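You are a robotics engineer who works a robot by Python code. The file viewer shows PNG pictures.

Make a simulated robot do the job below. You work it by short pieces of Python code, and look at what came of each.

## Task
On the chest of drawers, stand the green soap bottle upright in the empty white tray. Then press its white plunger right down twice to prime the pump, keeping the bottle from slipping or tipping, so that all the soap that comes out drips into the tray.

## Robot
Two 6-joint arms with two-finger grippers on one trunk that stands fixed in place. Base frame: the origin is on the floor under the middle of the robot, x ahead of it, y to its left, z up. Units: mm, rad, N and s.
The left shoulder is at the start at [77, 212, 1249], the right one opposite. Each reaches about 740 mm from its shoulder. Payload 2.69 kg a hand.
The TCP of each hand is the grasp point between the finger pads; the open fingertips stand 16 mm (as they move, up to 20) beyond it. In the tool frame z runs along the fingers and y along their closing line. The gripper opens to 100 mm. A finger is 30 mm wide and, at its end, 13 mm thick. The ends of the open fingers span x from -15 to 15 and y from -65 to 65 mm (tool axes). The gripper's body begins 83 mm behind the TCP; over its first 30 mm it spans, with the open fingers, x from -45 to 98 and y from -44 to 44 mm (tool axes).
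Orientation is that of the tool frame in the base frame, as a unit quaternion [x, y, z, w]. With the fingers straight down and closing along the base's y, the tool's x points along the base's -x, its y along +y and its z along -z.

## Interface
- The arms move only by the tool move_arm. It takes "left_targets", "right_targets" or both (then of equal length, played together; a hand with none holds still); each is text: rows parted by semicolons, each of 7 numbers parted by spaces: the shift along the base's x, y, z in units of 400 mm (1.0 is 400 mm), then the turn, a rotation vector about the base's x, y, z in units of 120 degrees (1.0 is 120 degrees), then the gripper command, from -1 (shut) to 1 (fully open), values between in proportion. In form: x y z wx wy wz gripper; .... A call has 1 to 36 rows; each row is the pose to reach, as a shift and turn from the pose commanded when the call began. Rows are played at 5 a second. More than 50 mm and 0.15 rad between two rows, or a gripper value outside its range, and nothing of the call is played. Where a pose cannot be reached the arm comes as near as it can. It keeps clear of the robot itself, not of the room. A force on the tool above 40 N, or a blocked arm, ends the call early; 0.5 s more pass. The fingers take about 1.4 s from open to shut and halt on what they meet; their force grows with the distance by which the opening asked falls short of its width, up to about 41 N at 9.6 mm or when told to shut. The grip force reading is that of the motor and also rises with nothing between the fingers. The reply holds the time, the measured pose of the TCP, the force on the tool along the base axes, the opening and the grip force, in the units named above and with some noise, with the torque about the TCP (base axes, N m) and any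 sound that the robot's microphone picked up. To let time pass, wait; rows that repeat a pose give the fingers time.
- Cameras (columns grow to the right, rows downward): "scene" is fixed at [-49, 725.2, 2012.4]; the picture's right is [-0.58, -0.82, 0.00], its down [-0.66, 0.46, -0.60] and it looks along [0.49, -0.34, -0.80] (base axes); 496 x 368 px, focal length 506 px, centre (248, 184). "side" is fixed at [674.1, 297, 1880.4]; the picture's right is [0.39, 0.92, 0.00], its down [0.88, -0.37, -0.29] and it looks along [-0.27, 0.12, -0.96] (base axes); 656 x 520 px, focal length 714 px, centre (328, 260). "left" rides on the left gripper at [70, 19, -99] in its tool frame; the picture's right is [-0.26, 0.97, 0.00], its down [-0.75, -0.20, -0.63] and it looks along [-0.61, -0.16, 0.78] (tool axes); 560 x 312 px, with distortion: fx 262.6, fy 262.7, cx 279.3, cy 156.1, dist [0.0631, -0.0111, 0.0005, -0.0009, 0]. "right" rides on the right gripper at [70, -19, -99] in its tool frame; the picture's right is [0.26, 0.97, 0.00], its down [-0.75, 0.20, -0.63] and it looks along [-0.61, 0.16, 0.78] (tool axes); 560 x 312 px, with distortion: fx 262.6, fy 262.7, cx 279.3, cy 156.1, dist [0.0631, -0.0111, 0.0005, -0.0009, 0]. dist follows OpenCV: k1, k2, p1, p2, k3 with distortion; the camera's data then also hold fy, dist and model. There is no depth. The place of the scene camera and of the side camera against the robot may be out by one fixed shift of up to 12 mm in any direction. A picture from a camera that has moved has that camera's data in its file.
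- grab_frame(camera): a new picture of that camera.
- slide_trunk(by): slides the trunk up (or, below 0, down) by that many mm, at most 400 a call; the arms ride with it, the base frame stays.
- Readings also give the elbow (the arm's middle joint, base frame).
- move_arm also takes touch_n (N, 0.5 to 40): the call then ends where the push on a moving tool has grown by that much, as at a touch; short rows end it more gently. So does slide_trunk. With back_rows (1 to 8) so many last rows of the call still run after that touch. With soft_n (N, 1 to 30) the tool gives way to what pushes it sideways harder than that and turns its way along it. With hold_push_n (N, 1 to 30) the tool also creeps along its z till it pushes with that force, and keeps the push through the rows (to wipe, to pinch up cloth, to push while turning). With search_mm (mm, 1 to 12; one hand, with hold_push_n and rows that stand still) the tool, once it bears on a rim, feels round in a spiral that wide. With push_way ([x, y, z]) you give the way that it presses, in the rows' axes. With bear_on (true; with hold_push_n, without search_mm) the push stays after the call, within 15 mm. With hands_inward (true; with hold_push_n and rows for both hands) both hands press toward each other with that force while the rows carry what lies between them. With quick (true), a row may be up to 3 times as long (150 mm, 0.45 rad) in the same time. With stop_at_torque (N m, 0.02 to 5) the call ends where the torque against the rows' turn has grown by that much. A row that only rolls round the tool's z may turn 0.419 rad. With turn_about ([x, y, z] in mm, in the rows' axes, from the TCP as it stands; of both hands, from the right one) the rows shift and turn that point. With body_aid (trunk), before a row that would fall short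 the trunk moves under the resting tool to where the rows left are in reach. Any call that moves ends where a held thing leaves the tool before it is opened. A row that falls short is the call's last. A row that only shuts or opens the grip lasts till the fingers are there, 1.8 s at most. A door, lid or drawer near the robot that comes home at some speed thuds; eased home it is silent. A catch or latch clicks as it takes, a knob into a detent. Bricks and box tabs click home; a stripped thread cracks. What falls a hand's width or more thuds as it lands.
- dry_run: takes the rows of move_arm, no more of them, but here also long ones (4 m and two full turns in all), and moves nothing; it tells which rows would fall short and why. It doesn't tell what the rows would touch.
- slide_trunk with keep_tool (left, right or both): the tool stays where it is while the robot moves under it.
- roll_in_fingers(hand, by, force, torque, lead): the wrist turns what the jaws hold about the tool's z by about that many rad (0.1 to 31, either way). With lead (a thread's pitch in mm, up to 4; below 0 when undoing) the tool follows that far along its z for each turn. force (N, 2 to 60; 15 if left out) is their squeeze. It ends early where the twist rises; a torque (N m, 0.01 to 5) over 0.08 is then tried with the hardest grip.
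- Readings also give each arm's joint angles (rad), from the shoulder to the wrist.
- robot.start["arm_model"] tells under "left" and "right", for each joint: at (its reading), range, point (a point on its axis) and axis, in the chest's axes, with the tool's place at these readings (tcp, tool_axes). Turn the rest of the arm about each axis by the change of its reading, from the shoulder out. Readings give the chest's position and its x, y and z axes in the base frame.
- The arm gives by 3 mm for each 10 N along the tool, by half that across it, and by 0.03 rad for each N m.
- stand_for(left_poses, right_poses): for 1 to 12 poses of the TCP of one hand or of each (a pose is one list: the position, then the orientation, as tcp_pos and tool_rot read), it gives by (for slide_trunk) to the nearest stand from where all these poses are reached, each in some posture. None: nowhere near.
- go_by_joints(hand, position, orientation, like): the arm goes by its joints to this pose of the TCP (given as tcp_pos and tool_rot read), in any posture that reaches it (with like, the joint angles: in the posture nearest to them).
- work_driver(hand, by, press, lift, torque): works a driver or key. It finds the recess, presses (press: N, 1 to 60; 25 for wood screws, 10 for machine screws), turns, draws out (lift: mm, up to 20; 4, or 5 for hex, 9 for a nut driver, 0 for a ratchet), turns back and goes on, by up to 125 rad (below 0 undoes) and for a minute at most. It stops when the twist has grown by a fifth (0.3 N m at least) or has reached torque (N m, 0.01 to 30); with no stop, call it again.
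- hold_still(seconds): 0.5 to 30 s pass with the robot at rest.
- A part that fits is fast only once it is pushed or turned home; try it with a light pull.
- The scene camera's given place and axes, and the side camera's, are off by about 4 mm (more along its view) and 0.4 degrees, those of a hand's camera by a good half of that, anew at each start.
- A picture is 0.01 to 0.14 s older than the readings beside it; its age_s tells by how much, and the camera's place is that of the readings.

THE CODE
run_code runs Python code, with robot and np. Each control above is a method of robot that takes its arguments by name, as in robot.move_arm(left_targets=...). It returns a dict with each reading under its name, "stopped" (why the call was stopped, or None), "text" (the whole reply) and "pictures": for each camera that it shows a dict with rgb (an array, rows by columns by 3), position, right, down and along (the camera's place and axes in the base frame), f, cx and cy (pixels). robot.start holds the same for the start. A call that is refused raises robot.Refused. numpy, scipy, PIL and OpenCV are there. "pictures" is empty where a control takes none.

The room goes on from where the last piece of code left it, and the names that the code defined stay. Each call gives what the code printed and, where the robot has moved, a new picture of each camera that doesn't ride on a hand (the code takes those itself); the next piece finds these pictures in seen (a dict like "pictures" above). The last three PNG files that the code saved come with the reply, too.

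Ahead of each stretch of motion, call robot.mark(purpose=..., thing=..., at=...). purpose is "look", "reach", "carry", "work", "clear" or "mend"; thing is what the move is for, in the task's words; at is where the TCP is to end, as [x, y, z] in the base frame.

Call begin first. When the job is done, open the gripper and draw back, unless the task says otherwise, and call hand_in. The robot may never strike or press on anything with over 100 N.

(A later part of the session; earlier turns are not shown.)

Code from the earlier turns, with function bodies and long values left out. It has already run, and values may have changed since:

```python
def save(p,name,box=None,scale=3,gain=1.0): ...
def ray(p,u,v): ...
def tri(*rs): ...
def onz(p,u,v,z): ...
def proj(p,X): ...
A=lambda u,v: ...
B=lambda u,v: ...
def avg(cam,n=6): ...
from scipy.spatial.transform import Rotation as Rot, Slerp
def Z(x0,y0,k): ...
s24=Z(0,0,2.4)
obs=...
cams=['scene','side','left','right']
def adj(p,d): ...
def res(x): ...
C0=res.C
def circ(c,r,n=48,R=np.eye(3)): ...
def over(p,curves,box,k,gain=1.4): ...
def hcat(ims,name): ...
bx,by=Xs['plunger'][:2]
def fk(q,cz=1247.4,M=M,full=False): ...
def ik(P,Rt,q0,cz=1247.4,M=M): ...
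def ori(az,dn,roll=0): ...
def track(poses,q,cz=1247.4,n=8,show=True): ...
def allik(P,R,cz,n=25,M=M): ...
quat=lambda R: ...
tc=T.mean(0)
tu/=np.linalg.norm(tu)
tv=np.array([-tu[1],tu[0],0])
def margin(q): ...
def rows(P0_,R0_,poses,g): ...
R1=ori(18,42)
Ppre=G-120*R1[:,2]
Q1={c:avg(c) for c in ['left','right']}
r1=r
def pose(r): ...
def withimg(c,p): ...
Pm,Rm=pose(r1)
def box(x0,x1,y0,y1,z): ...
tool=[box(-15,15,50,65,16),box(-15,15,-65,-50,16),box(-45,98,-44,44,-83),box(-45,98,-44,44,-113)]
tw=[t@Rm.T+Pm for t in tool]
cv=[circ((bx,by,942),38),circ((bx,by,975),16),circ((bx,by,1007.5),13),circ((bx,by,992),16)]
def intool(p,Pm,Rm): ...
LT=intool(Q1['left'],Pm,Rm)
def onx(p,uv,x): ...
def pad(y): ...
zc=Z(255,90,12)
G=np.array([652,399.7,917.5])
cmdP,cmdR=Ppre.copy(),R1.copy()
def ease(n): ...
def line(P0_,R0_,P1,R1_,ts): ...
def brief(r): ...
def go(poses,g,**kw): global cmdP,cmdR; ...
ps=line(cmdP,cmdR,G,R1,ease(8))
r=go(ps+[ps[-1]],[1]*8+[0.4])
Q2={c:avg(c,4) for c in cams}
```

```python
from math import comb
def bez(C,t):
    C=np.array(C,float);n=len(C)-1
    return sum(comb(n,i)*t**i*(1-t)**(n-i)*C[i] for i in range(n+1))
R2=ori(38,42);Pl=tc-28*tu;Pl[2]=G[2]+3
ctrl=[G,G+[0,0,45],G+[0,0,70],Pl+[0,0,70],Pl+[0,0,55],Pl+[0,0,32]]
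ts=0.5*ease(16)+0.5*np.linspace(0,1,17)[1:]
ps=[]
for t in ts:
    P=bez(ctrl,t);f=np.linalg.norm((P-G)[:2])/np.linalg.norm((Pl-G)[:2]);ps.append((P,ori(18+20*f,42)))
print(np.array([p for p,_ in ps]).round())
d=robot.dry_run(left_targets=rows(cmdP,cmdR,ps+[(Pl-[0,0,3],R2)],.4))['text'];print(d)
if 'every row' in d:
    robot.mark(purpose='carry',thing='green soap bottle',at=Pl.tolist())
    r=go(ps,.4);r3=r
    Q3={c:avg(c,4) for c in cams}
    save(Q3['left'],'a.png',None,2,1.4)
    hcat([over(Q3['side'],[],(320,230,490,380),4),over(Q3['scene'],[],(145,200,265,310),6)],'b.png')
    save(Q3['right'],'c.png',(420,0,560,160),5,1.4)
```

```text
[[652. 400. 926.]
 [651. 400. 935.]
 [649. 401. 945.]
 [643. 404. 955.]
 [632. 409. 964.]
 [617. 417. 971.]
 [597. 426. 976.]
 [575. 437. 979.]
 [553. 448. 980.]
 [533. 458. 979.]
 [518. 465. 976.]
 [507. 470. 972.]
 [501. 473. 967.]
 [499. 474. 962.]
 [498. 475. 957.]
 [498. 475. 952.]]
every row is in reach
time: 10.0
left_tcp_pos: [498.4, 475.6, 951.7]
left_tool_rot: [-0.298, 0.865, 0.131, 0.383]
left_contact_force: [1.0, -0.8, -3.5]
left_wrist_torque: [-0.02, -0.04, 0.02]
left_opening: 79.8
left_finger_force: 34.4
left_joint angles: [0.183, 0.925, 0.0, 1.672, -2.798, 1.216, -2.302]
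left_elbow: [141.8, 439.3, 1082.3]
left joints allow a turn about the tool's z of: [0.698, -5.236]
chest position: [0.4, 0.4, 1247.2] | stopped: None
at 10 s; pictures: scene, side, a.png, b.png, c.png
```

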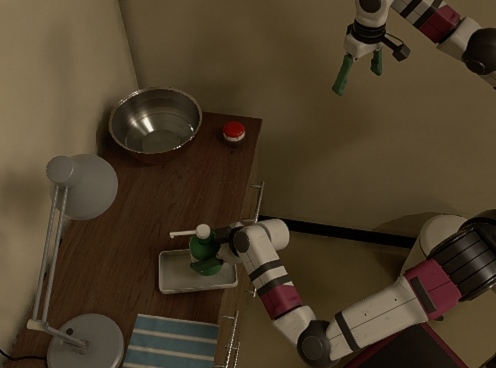

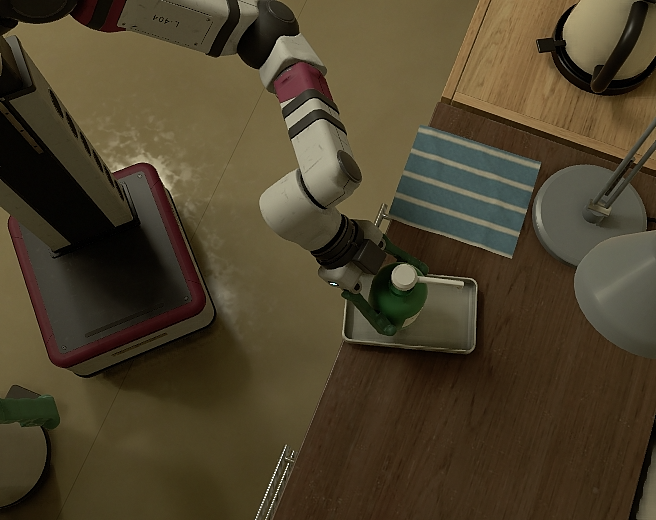

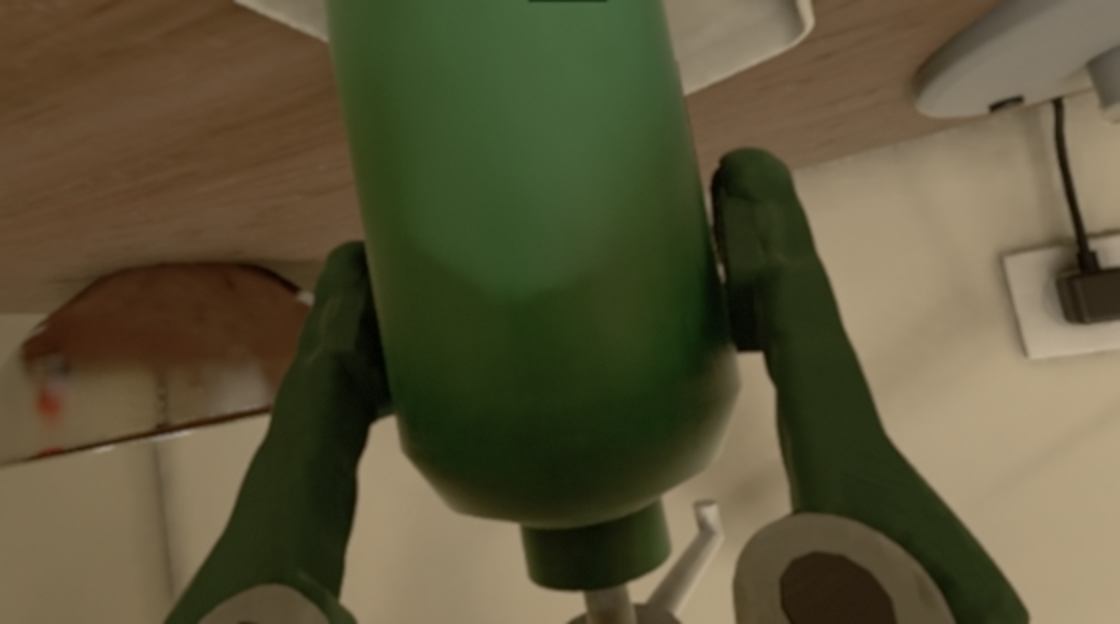

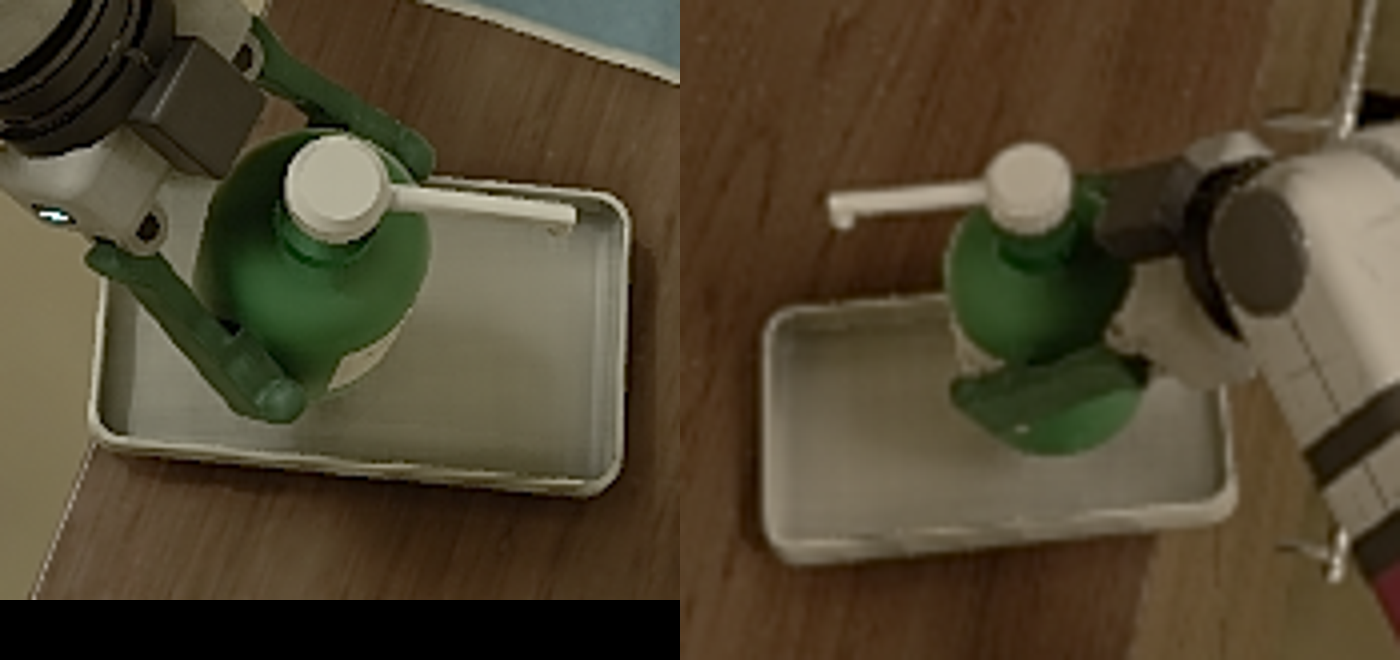

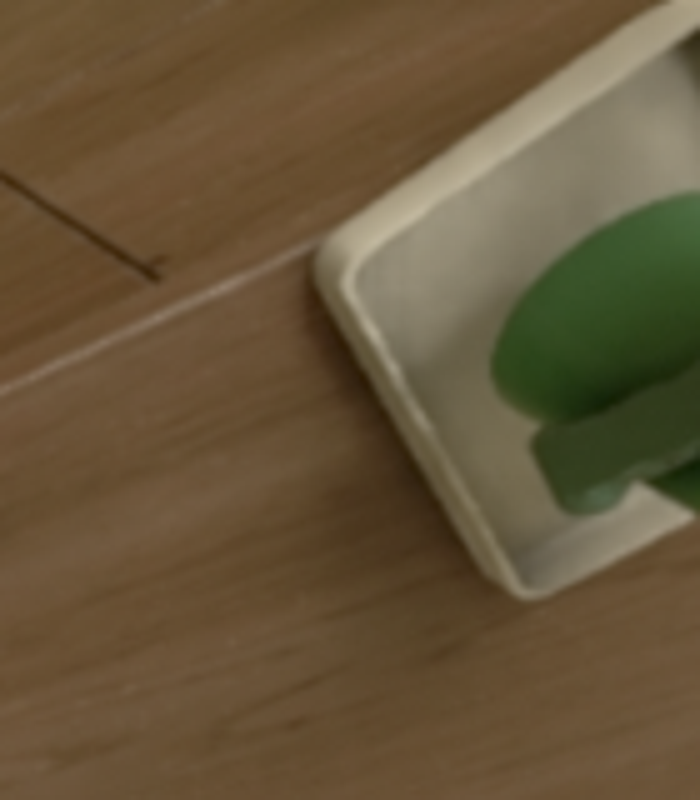

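```python
z1=Z(320,230,4);z2=Z(145,200,6)
pp,e=tri(ray(C0['side'],*z1(337,183)),ray(C0['scene'],*z2(1028-680,177)));print(pp,e,(pp-tc)@tu,(pp-tc)@tv)
pt,e=tri(ray(C0['side'],*z1(566,213)),ray(C0['scene'],*z2(838-680,205)));print(pt,e,(pt-tc)@tu,(pt-tc)@tv)
def rect(a,b,z):return np.array([tc*[1,1,0]+[0,0,z]+i*a*tu+j*b*tv for i,j in[(1,1),(1,-1),(-1,-1),(-1,1),(1,1)]])
def dense(c,n=12):return np.concatenate([np.linspace(c[i],c[i+1],n) for i in range(len(c)-1)])
cv=[dense(rect(95,55,869)),circ((498.4,475.6,885),37)]
hcat([over(withimg(C0['side'],Q3['side']),cv,(320,230,490,380),4),over(withimg(C0['scene'],Q3['scene']),cv,(145,200,265,310),6)],'b.png')
over(Q3['left'],[np.linspace(tc+95*tu+55*tv,tc+95*tu-55*tv,10),np.linspace(tc+95*tu+55*tv,tc+45*tu+55*tv,10),np.linspace(tc+95*tu-55*tv,tc+35*tu-55*tv,10)],(100,0,440,100),4).save('a.png')
```

```text
[ 499.48  475.04 1042.99] [0.12184673011711802, 0.12184673011730816] -27.084185485130863 -1.3490993046862836
[ 534.27  537.11 1035.18] [0.2366069858810881, 0.23660698588094486] 44.07302037148546 -1.9251713978736975
at 10 s; pictures: b.png, a.png
```

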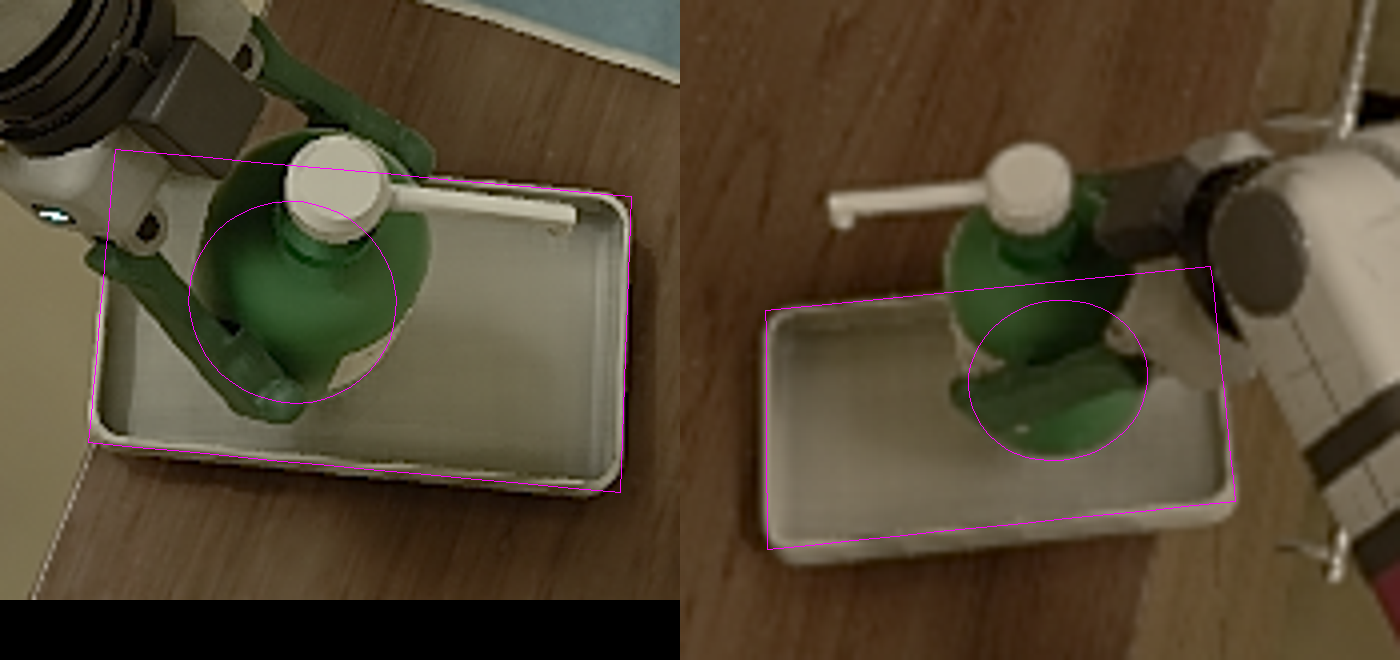

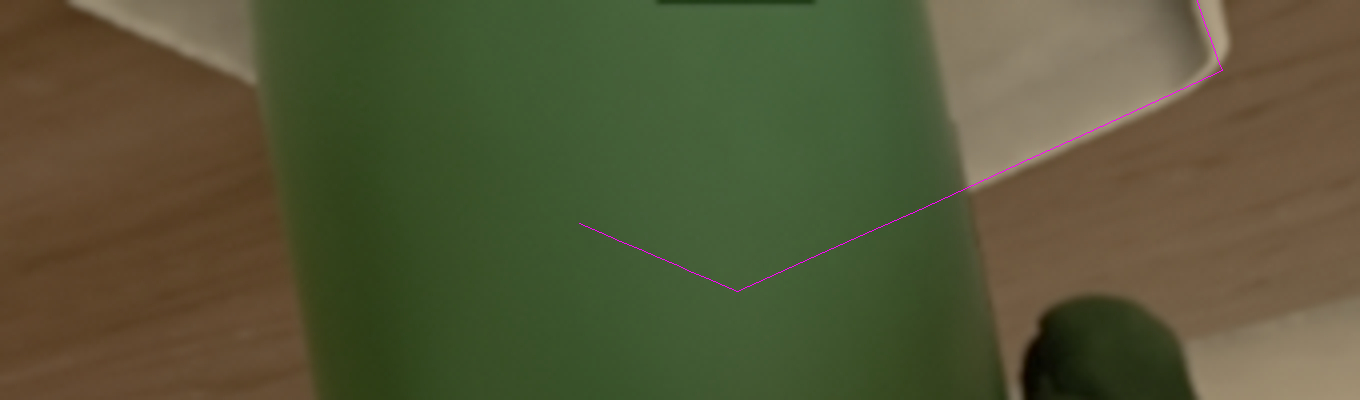

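```python
robot.mark(purpose='carry',thing='green soap bottle',at=Pl.tolist())
zs_=[948,943,938,933.5,929.5,926.5,924.5,923,921.5,920,918.5,917]
xy=Pl[:2]+1.0*tv[:2]
r=go([(np.r_[xy,z],R2) for z in zs_],.4,touch_n=3.5);r4=r
Q4={c:avg(c,4) for c in cams}
save(Q4['left'],'a.png',None,2,1.4)
hcat([over(Q4['side'],[],(320,230,490,380),4),over(Q4['scene'],[],(145,200,265,310),6)],'b.png')
```

```text
time: 13.0
left_tcp_pos: [496.1, 475.4, 922.1]
left_tool_rot: [-0.297, 0.864, 0.132, 0.384]
left_contact_force: [-0.2, -0.6, -1.6]
left_wrist_torque: [0.09, -0.01, 0.0]
left_opening: 79.8
left_finger_force: 34.4
left_joint angles: [0.157, 0.857, 0.0, 1.614, -2.862, 1.136, -2.32]
left_elbow: [139.4, 427.4, 1068.7]
left joints allow a turn about the tool's z of: [0.698, -5.236]
chest position: [-0.1, -0.1, 1247.2]
stopped in row 12 (left hand): the force on the tool changed by as much as was asked; the commanded pose now lies on the row's line, as far along as the tool got | stopped: stopped in row 12 (left hand): the force on the tool changed by as much as was asked; the commanded pose now lies on the row's line, as far along as the tool got
at 13 s; pictures: scene, side, a.png, b.png
```

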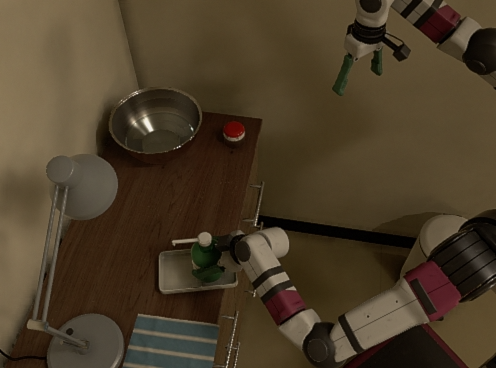

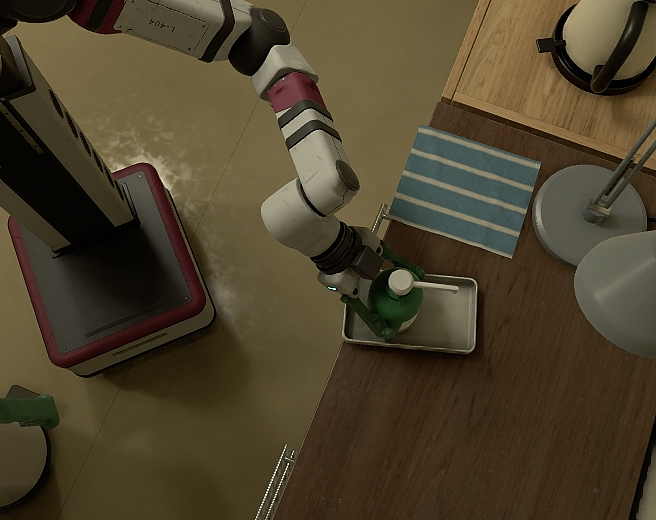

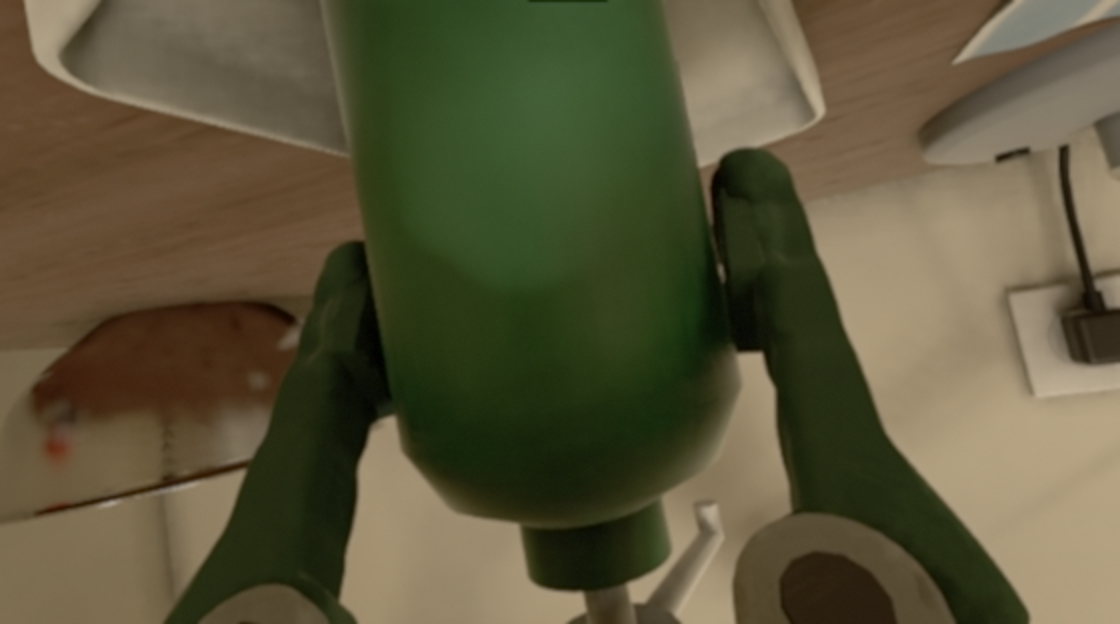

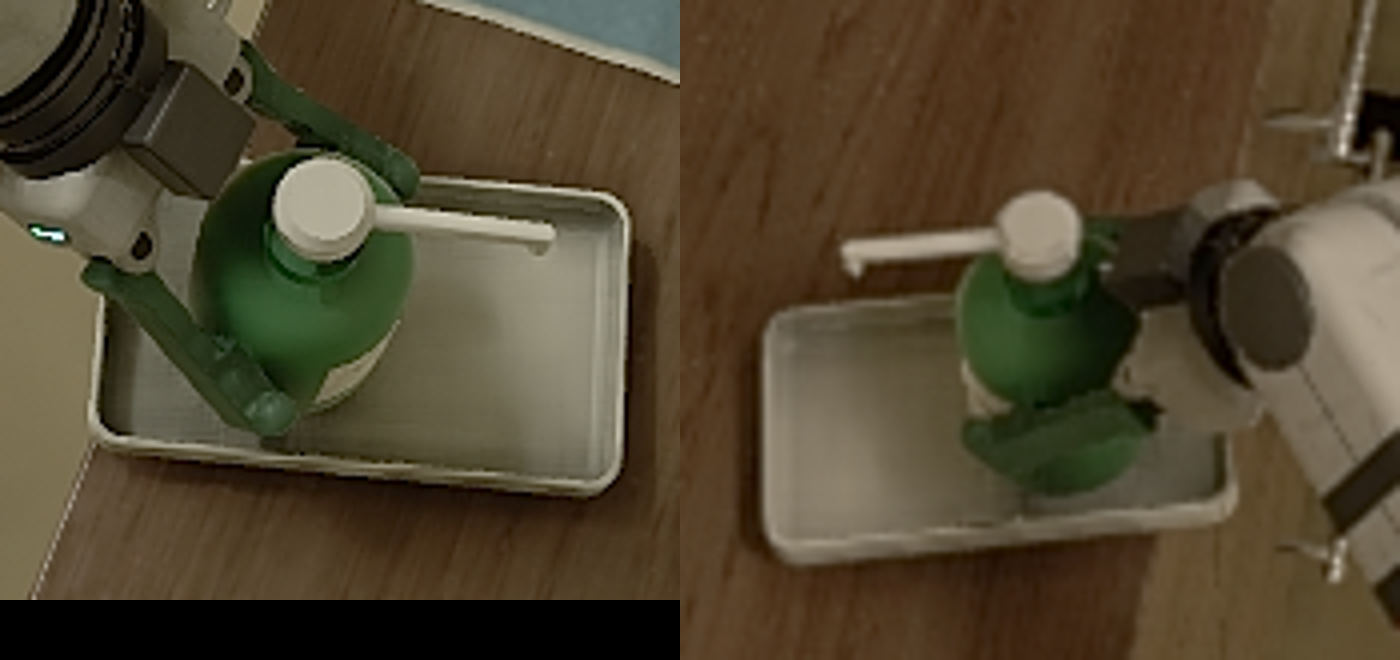

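```python
pp,e=tri(ray(C0['side'],*z1(323,203)),ray(C0['scene'],*z2(1038-680,225)));print(pp,e)
bc=np.array([496.5,475.0]);ztop=1013.2
cloud=np.concatenate([circ((*bc,z),rr) for z,rr in [(900,38),(915,38),(930,38),(947,38),(957,33),(963,25),(967,16),(979,16),(997,16),(1003,16),(1009,16),(ztop,13),(ztop,7),(ztop,1)]]+[circ((*(bc+k*tu[:2]),1007),4,8) for k in range(16,72,5)])
def clear(P,R,op):
    c=(cloud-P)@R
    body=np.linalg.norm(np.maximum(np.maximum([-47,-46,-200]-c,c-[98,46,-83]),0),axis=1).min()
    zz=np.linspace(-85,20,36);yy=np.interp(zz,[-85,-25,0,20],[24,op/2*.72+6,op/2,op/2+2]);F=np.array([[x,sg*y,z] for y,z in zip(yy,zz) for x in(-15,-7,0,7,15) for sg in(1,-1)])
    from scipy.spatial import cKDTree
    return round(body,1),round(cKDTree(c).query(F)[0].min(),1)
Rp=ori(40,90);Pab=np.r_[bc,1048.]
hd=np.array([np.cos(np.radians(38)),np.sin(np.radians(38)),0])
S=cmdP.copy();ctrl=[S,S+[0,0,50]-22*hd,Pab+[0,0,6]-35*hd,Pab+[0,0,4]-10*hd,Pab]
n=14;ts=0.5*ease(n)+0.5*np.linspace(0,1,n+1)[1:]
gs=[1,1,1,1,1,.8,.55,.3,0.02,-.26,-.54,-.8,-1,-1]
ps=[]
for t,g in zip(ts,gs):
    f=np.clip((t-.08)/.92,0,1);f=.5*f+.5*f*f*(3-2*f)
    ps.append((bez(ctrl,t),ori(38+2*f,42+48*f)));print(ps[-1][0].round(),round(42+48*f,1),g,clear(*ps[-1],50*(g+1)))
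print(robot.dry_run(left_targets=rows(cmdP,cmdR,ps+[(Pab-[0,0,45],Rp)],gs+[-1]))['text'])
_=track(ps[::2]+[ps[-1],(Pab-[0,0,45],Rp)],np.array(r['left_joint angles']),n=2)
```

```text
[ 496.86  475.   1011.59] [0.18846390531228863, 0.18846390531235938]
[493. 473. 931.] 42.0 1 (np.float64(21.9), np.float64(7.6))
[490. 470. 943.] 42.5 1 (np.float64(32.2), np.float64(11.1))
[486. 468. 959.] 44.8 1 (np.float64(44.3), np.float64(13.2))
[483. 465. 976.] 48.2 1 (np.float64(57.7), np.float64(16.0))
[481. 463. 993.] 52.6 1 (np.float64(71.5), np.float64(25.0))
[ 480.  462. 1010.] 57.7 0.8 (np.float64(84.9), np.float64(29.6))
[ 480.  462. 1024.] 63.4 0.55 (np.float64(96.7), np.float64(24.7))
[ 481.  463. 1035.] 69.2 0.3 (np.float64(106.0), np.float64(21.1))
[ 484.  465. 1043.] 74.7 0.02 (np.float64(112.5), np.float64(18.9))
[ 487.  467. 1047.] 79.6 -0.26 (np.float64(116.3), np.float64(16.9))
[ 490.  470. 1049.] 83.6 -0.54 (np.float64(118.0), np.float64(16.0))
[ 493.  472. 1049.] 86.6 -0.8 (np.float64(118.4), np.float64(15.6))
[ 495.  474. 1049.] 88.7 -1 (np.float64(118.2), np.float64(15.4))
[ 496.  475. 1048.] 90.0 -1 (np.float64(117.8), np.float64(14.8))
every row is in reach
[493.21 473.13 931.02] q [ 0.15  0.88  0.    1.65 -2.85  1.17 -2.3 ] err 0.0 worst 0.0 dq 0.02 elbow [ 137.  431. 1070.]
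[486.17 467.55 958.65] q [ 0.18  0.95  0.    1.72 -2.74  1.29 -2.29] err 0.0 worst 0.0 dq 0.06 elbow [ 140.  444. 1090.]
[480.65 463.05 993.49] q [ 0.27  1.05  0.    1.7  -2.53  1.45 -2.32] err 0.0 worst 0.0 dq 0.11 elbow [ 157.  458. 1120.]
[ 479.73  462.12 1024.41] q [ 0.42  1.1   0.    1.55 -2.35  1.62 -2.42] err 0.0 worst 0.0 dq 0.10 elbow [ 184.  460. 1146.]
[ 483.76  465.12 1042.94] q [ 0.59  1.08  0.    1.31 -2.29  1.79 -2.57] err 0.0 worst 0.0 dq 0.13 elbow [ 217.  450. 1162.]
[ 490.01  469.94 1048.97] q [ 0.74  1.04  0.    1.06 -2.33  1.88 -2.71] err 0.0 worst 0.0 dq 0.13 elbow [ 247.  436. 1177.]
[ 495.03  473.85 1048.64] q [ 0.84  1.01  0.    0.86 -2.4   1.91 -2.81] err 0.0 worst 0.0 dq 0.10 elbow [ 265.  426. 1190.]
[ 496.5  475.  1048. ] q [ 0.87  1.    0.    0.81 -2.42  1.91 -2.84] err 0.0 worst 0.0 dq 0.03 elbow [ 271.  423. 1194.]
[ 496.5  475.  1003. ] q [ 0.8   0.96  0.    0.78 -2.42  1.81 -2.85] err 0.0 worst 0.0 dq 0.05 elbow [ 267.  419. 1173.]
at 13 s; pictures: scene, side
```

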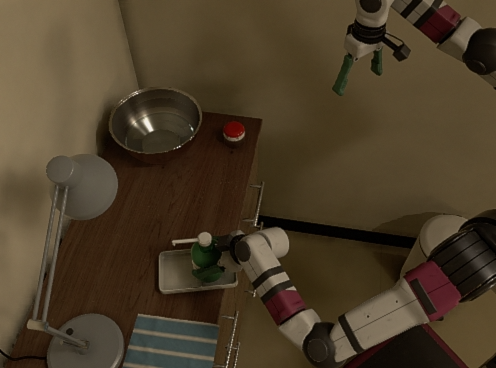

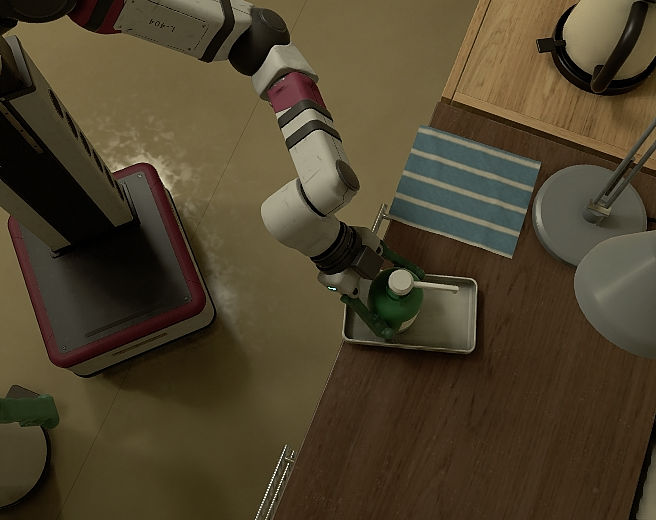

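```python
robot.mark(purpose='clear',thing='green soap bottle',at=cmdP.tolist())
r=go([(cmdP,cmdR)],1)
Q5={c:avg(c,2) for c in ['side','scene','left']};r5=r
if r['left_opening']>95 and not r['stopped']:
    robot.mark(purpose='reach',thing='white plunger',at=Pab.tolist())
    r=go(ps,gs);r6=r
    Q6={c:avg(c,4) for c in cams}
    save(Q6['left'],'a.png',None,2.4,1.4)
    hcat([over(Q6['side'],[],(320,230,490,380),4),over(Q6['scene'],[],(145,200,265,310),6)],'b.png')
hcat([over(Q5['side'],[],(320,230,490,380),4),over(Q5['scene'],[],(145,200,265,310),6)],'c.png')
```

```text
time: 14.9
left_tcp_pos: [496.4, 475.3, 920.7]
left_tool_rot: [-0.297, 0.864, 0.132, 0.385]
left_contact_force: [0.1, -0.8, 0.1]
left_mean force: [0.03, -0.08, -0.27]
left_wrist_torque: [0.0, 0.01, 0.02]
left_opening: 100.2
left_finger_force: 0.0
left_joint angles: [0.157, 0.853, 0.0, 1.609, -2.864, 1.133, -2.321]
left_elbow: [140.6, 428.2, 1067.6]
left joints allow a turn about the tool's z of: [0.524, -5.236]
chest position: [0.1, 1.1, 1247.5] | stopped: None
time: 18.7
left_tcp_pos: [498.3, 475.3, 1047.2]
left_tool_rot: [-0.343, 0.939, 0.0, -0.001]
left_contact_force: [-0.4, -1.3, 0.4]
left_wrist_torque: [0.01, -0.01, 0.01]
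left_opening: 0.0
left_finger_force: 38.7
left_joint angles: [0.88, 0.995, 0.0, 0.794, -2.429, 1.908, -2.843]
left_elbow: [269.8, 422.1, 1189.9]
left joints allow a turn about the tool's z of: [0.175, -5.76]
chest position: [0.2, 1.1, 1247.5] | stopped: None
at 19 s; pictures: scene, side, a.png, b.png, c.png
```

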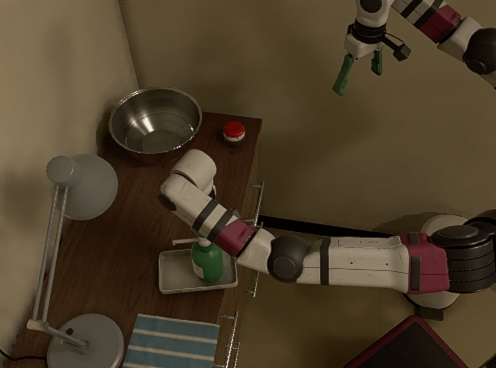

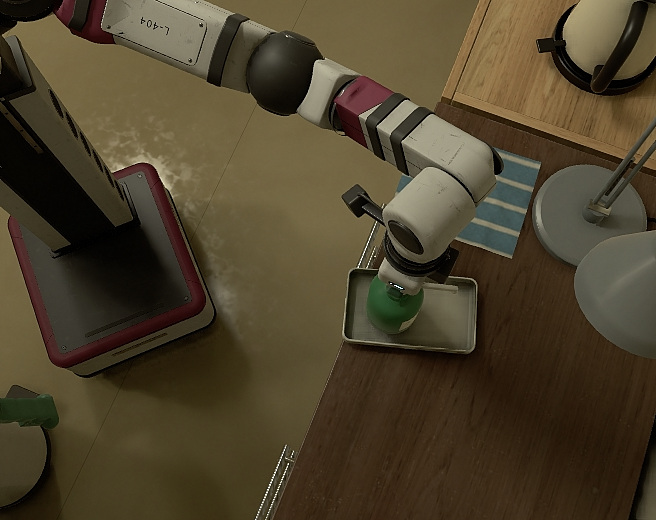

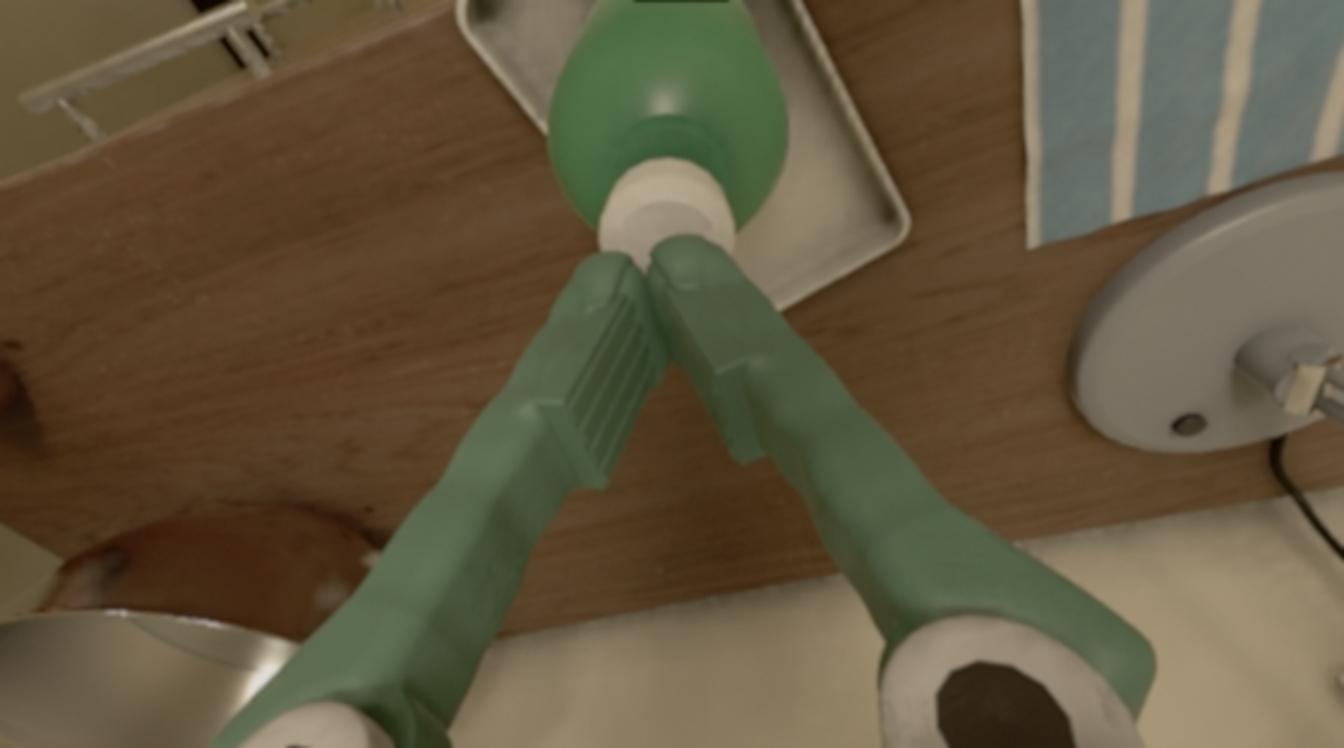

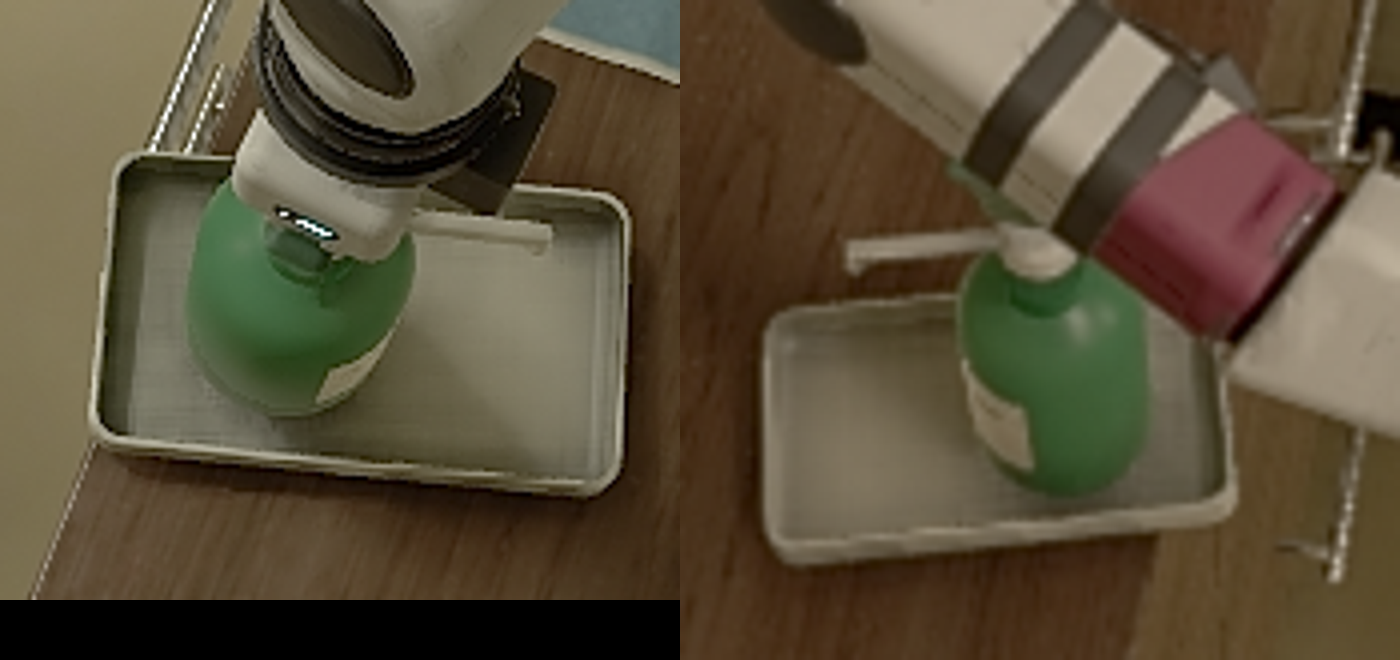

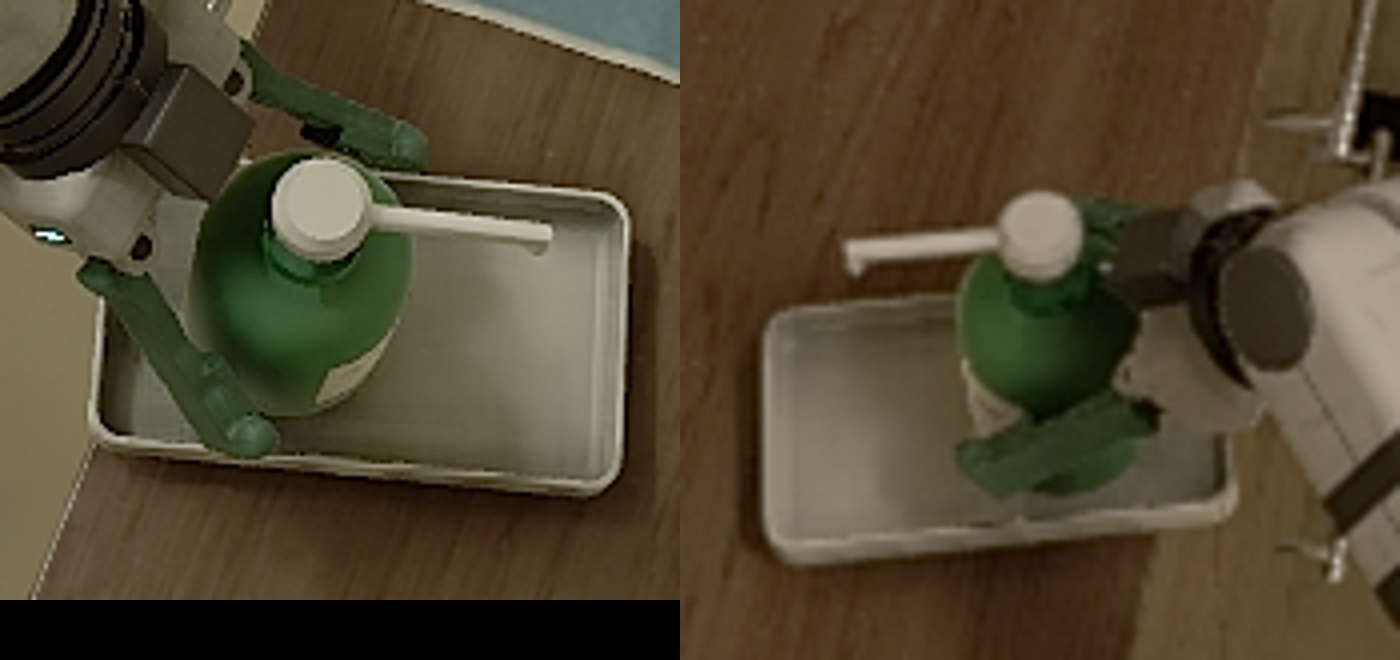

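```python
pp,e=tri(ray(C0['side'],*z1(321,204)),ray(C0['scene'],*z2(1040-680,226)));print(pp,e)
Pm,Rm=pose(r6)
cv=[circ((*pp[:2],1012.5),13),circ((*pp[:2],1008.5),16),circ((*pp[:2],996),16),circ((*pp[:2],946),38),box(-13,13,-13,13,18)@Rm.T+Pm]
over(Q6['left'],cv,(215,0,345,170),7).save('a.png')
print(Pm,cmdP,intool(Q6['left'],Pm,Rm)['position'])
print(np.mean([robot.grab_frame(camera='left').get('left_tcp_pos',[0,0,0]) for i in range(5)],0))
```

```text
[ 496.65  474.43 1010.57] [0.10783173715598818, 0.10783173715599204]
[ 498.3  475.3 1047.2] [ 496.5  475.  1048. ] [ 73.46  18.03 -98.15]
[0. 0. 0.]
at 19 s; pictures: a.png
```

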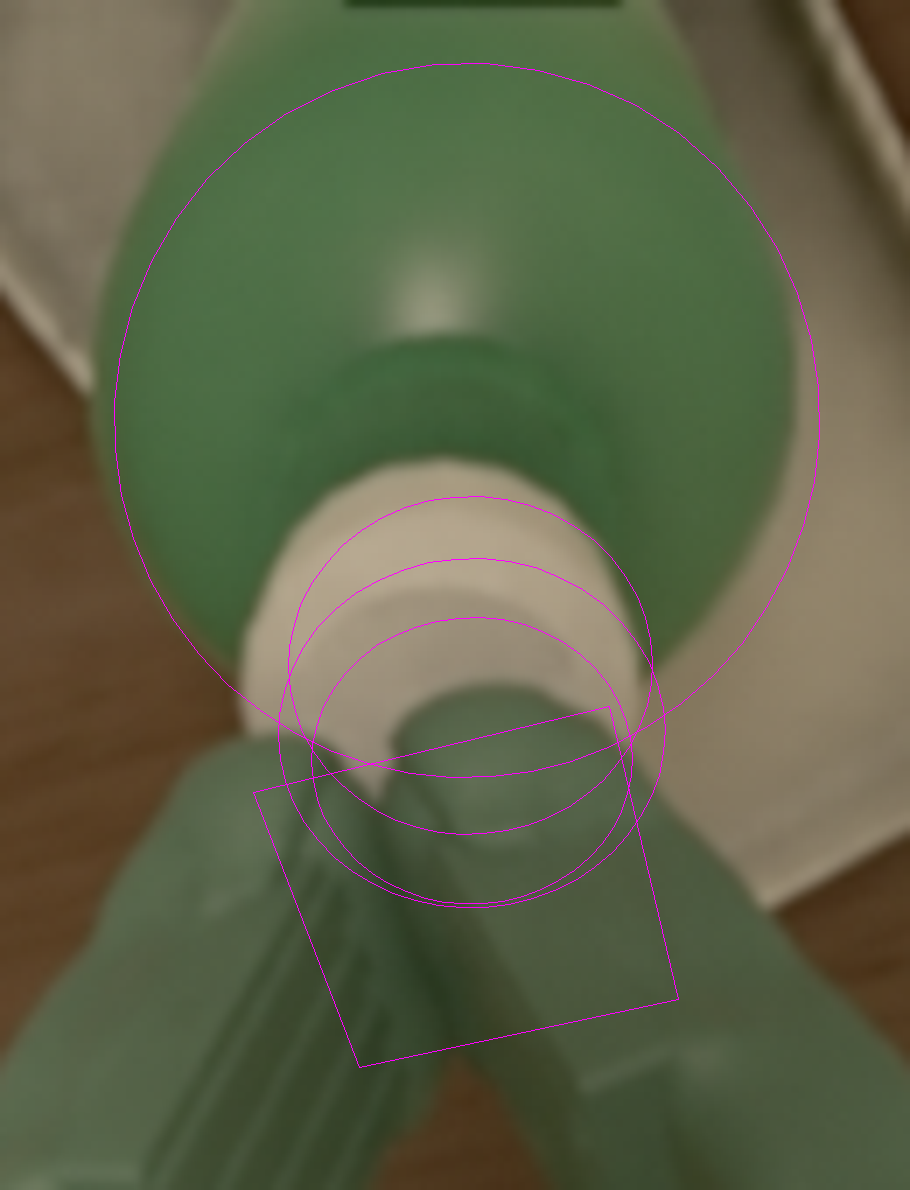

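```python
pxy=np.array([496.0,474.6])
robot.mark(purpose='work',thing='white plunger',at=[*pxy.tolist(),1012.])
def press(zs_,**kw):return go([(np.r_[pxy,z],Rp) for z in zs_],-1,**kw)
def look(tag=None):
    Q={c:avg(c,4) for c in ['left','side','scene']}
    save(Q['left'],'a.png',(170,0,400,200),4,1.4)
    hcat([over(Q['side'],[],(320,230,490,380),4),over(Q['scene'],[],(145,200,265,310),6)],'b.png')
    return Q
r=press([1044,1039,1034.5,1031,1028,1025,1022,1019],touch_n=34)
Q7=look()
```

```text
time: 20.7
left_tcp_pos: [498.0, 474.4, 1021.3]
left_tool_rot: [-0.341, 0.94, 0.001, 0.002]
left_contact_force: [0.4, 1.0, 9.0]
left_wrist_torque: [0.03, -0.02, -0.01]
left_opening: 0.0
left_finger_force: 36.3
left_joint angles: [0.827, 0.974, 0.0, 0.796, -2.421, 1.848, -2.84]
left_elbow: [266.4, 420.3, 1180.4]
left joints allow a turn about the tool's z of: [0.175, -5.76]
chest position: [-0.7, -0.4, 1247.2] | stopped: None
at 21 s; pictures: scene, side, a.png, b.png
```

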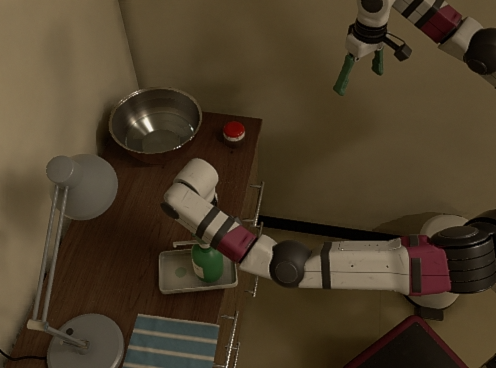

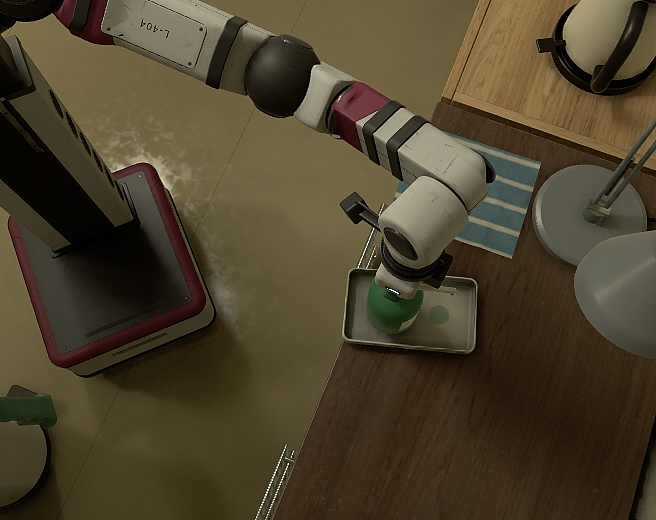

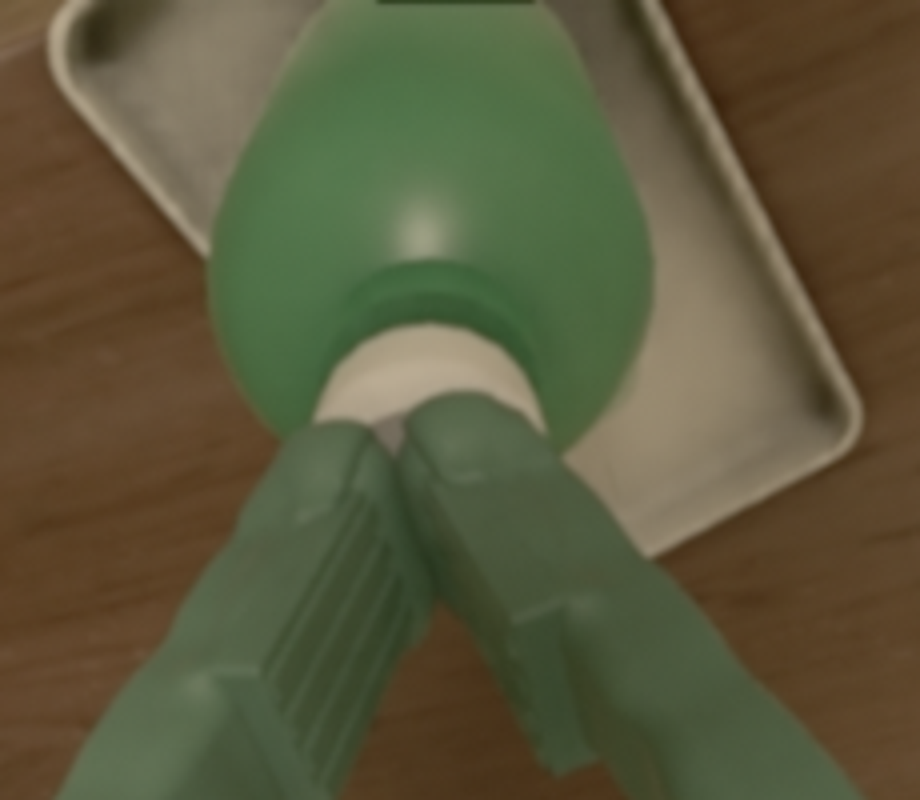

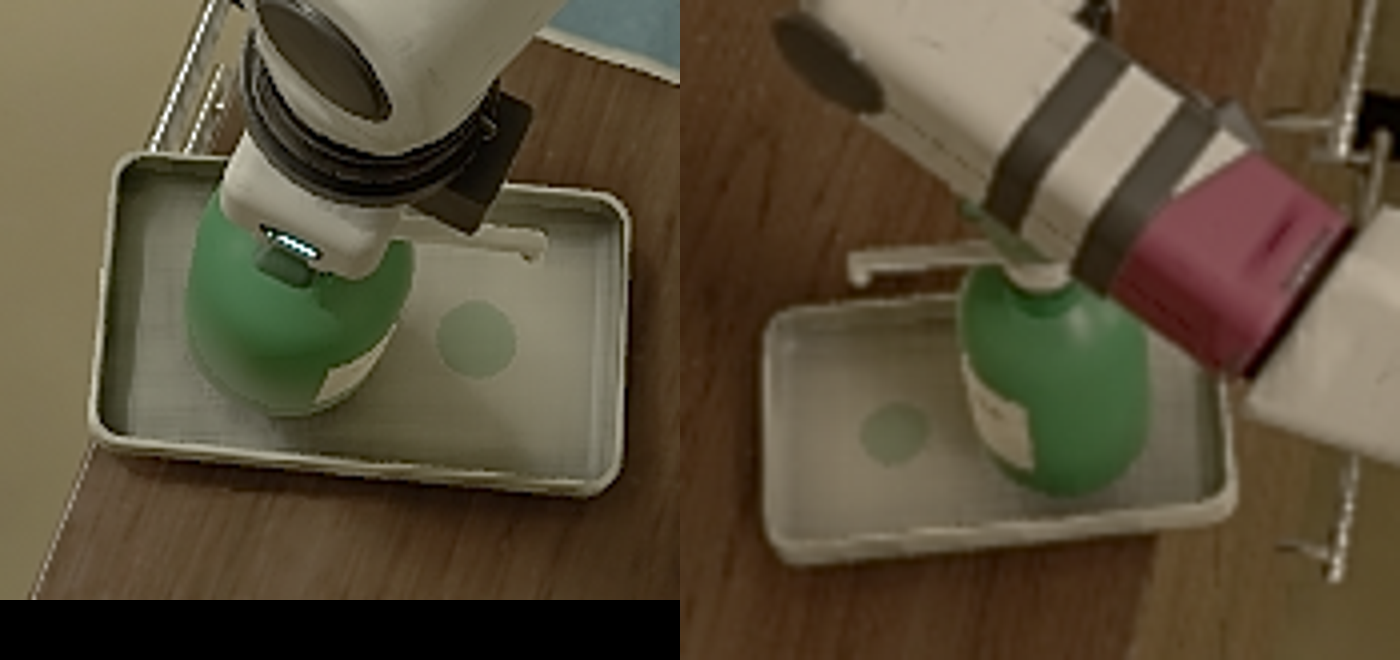

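```python
r=press([1016,1013,1010.5,1008.5,1007,1006],touch_n=24)
Q8=look()
```

```text
time: 22.8
left_tcp_pos: [497.0, 473.9, 1017.2]
left_tool_rot: [-0.341, 0.94, 0.002, 0.006]
left_contact_force: [1.1, 2.4, 20.6]
left_wrist_torque: [0.03, 0.05, 0.0]
left_opening: 0.0
left_finger_force: 36.3
left_joint angles: [0.822, 0.965, 0.0, 0.782, -2.426, 1.826, -2.845]
left_elbow: [268.8, 419.9, 1179.7]
left joints allow a turn about the tool's z of: [0.175, -5.76]
chest position: [-3.9, -2.3, 1247.8] | stopped: None
at 23 s; pictures: scene, side, a.png, b.png
```

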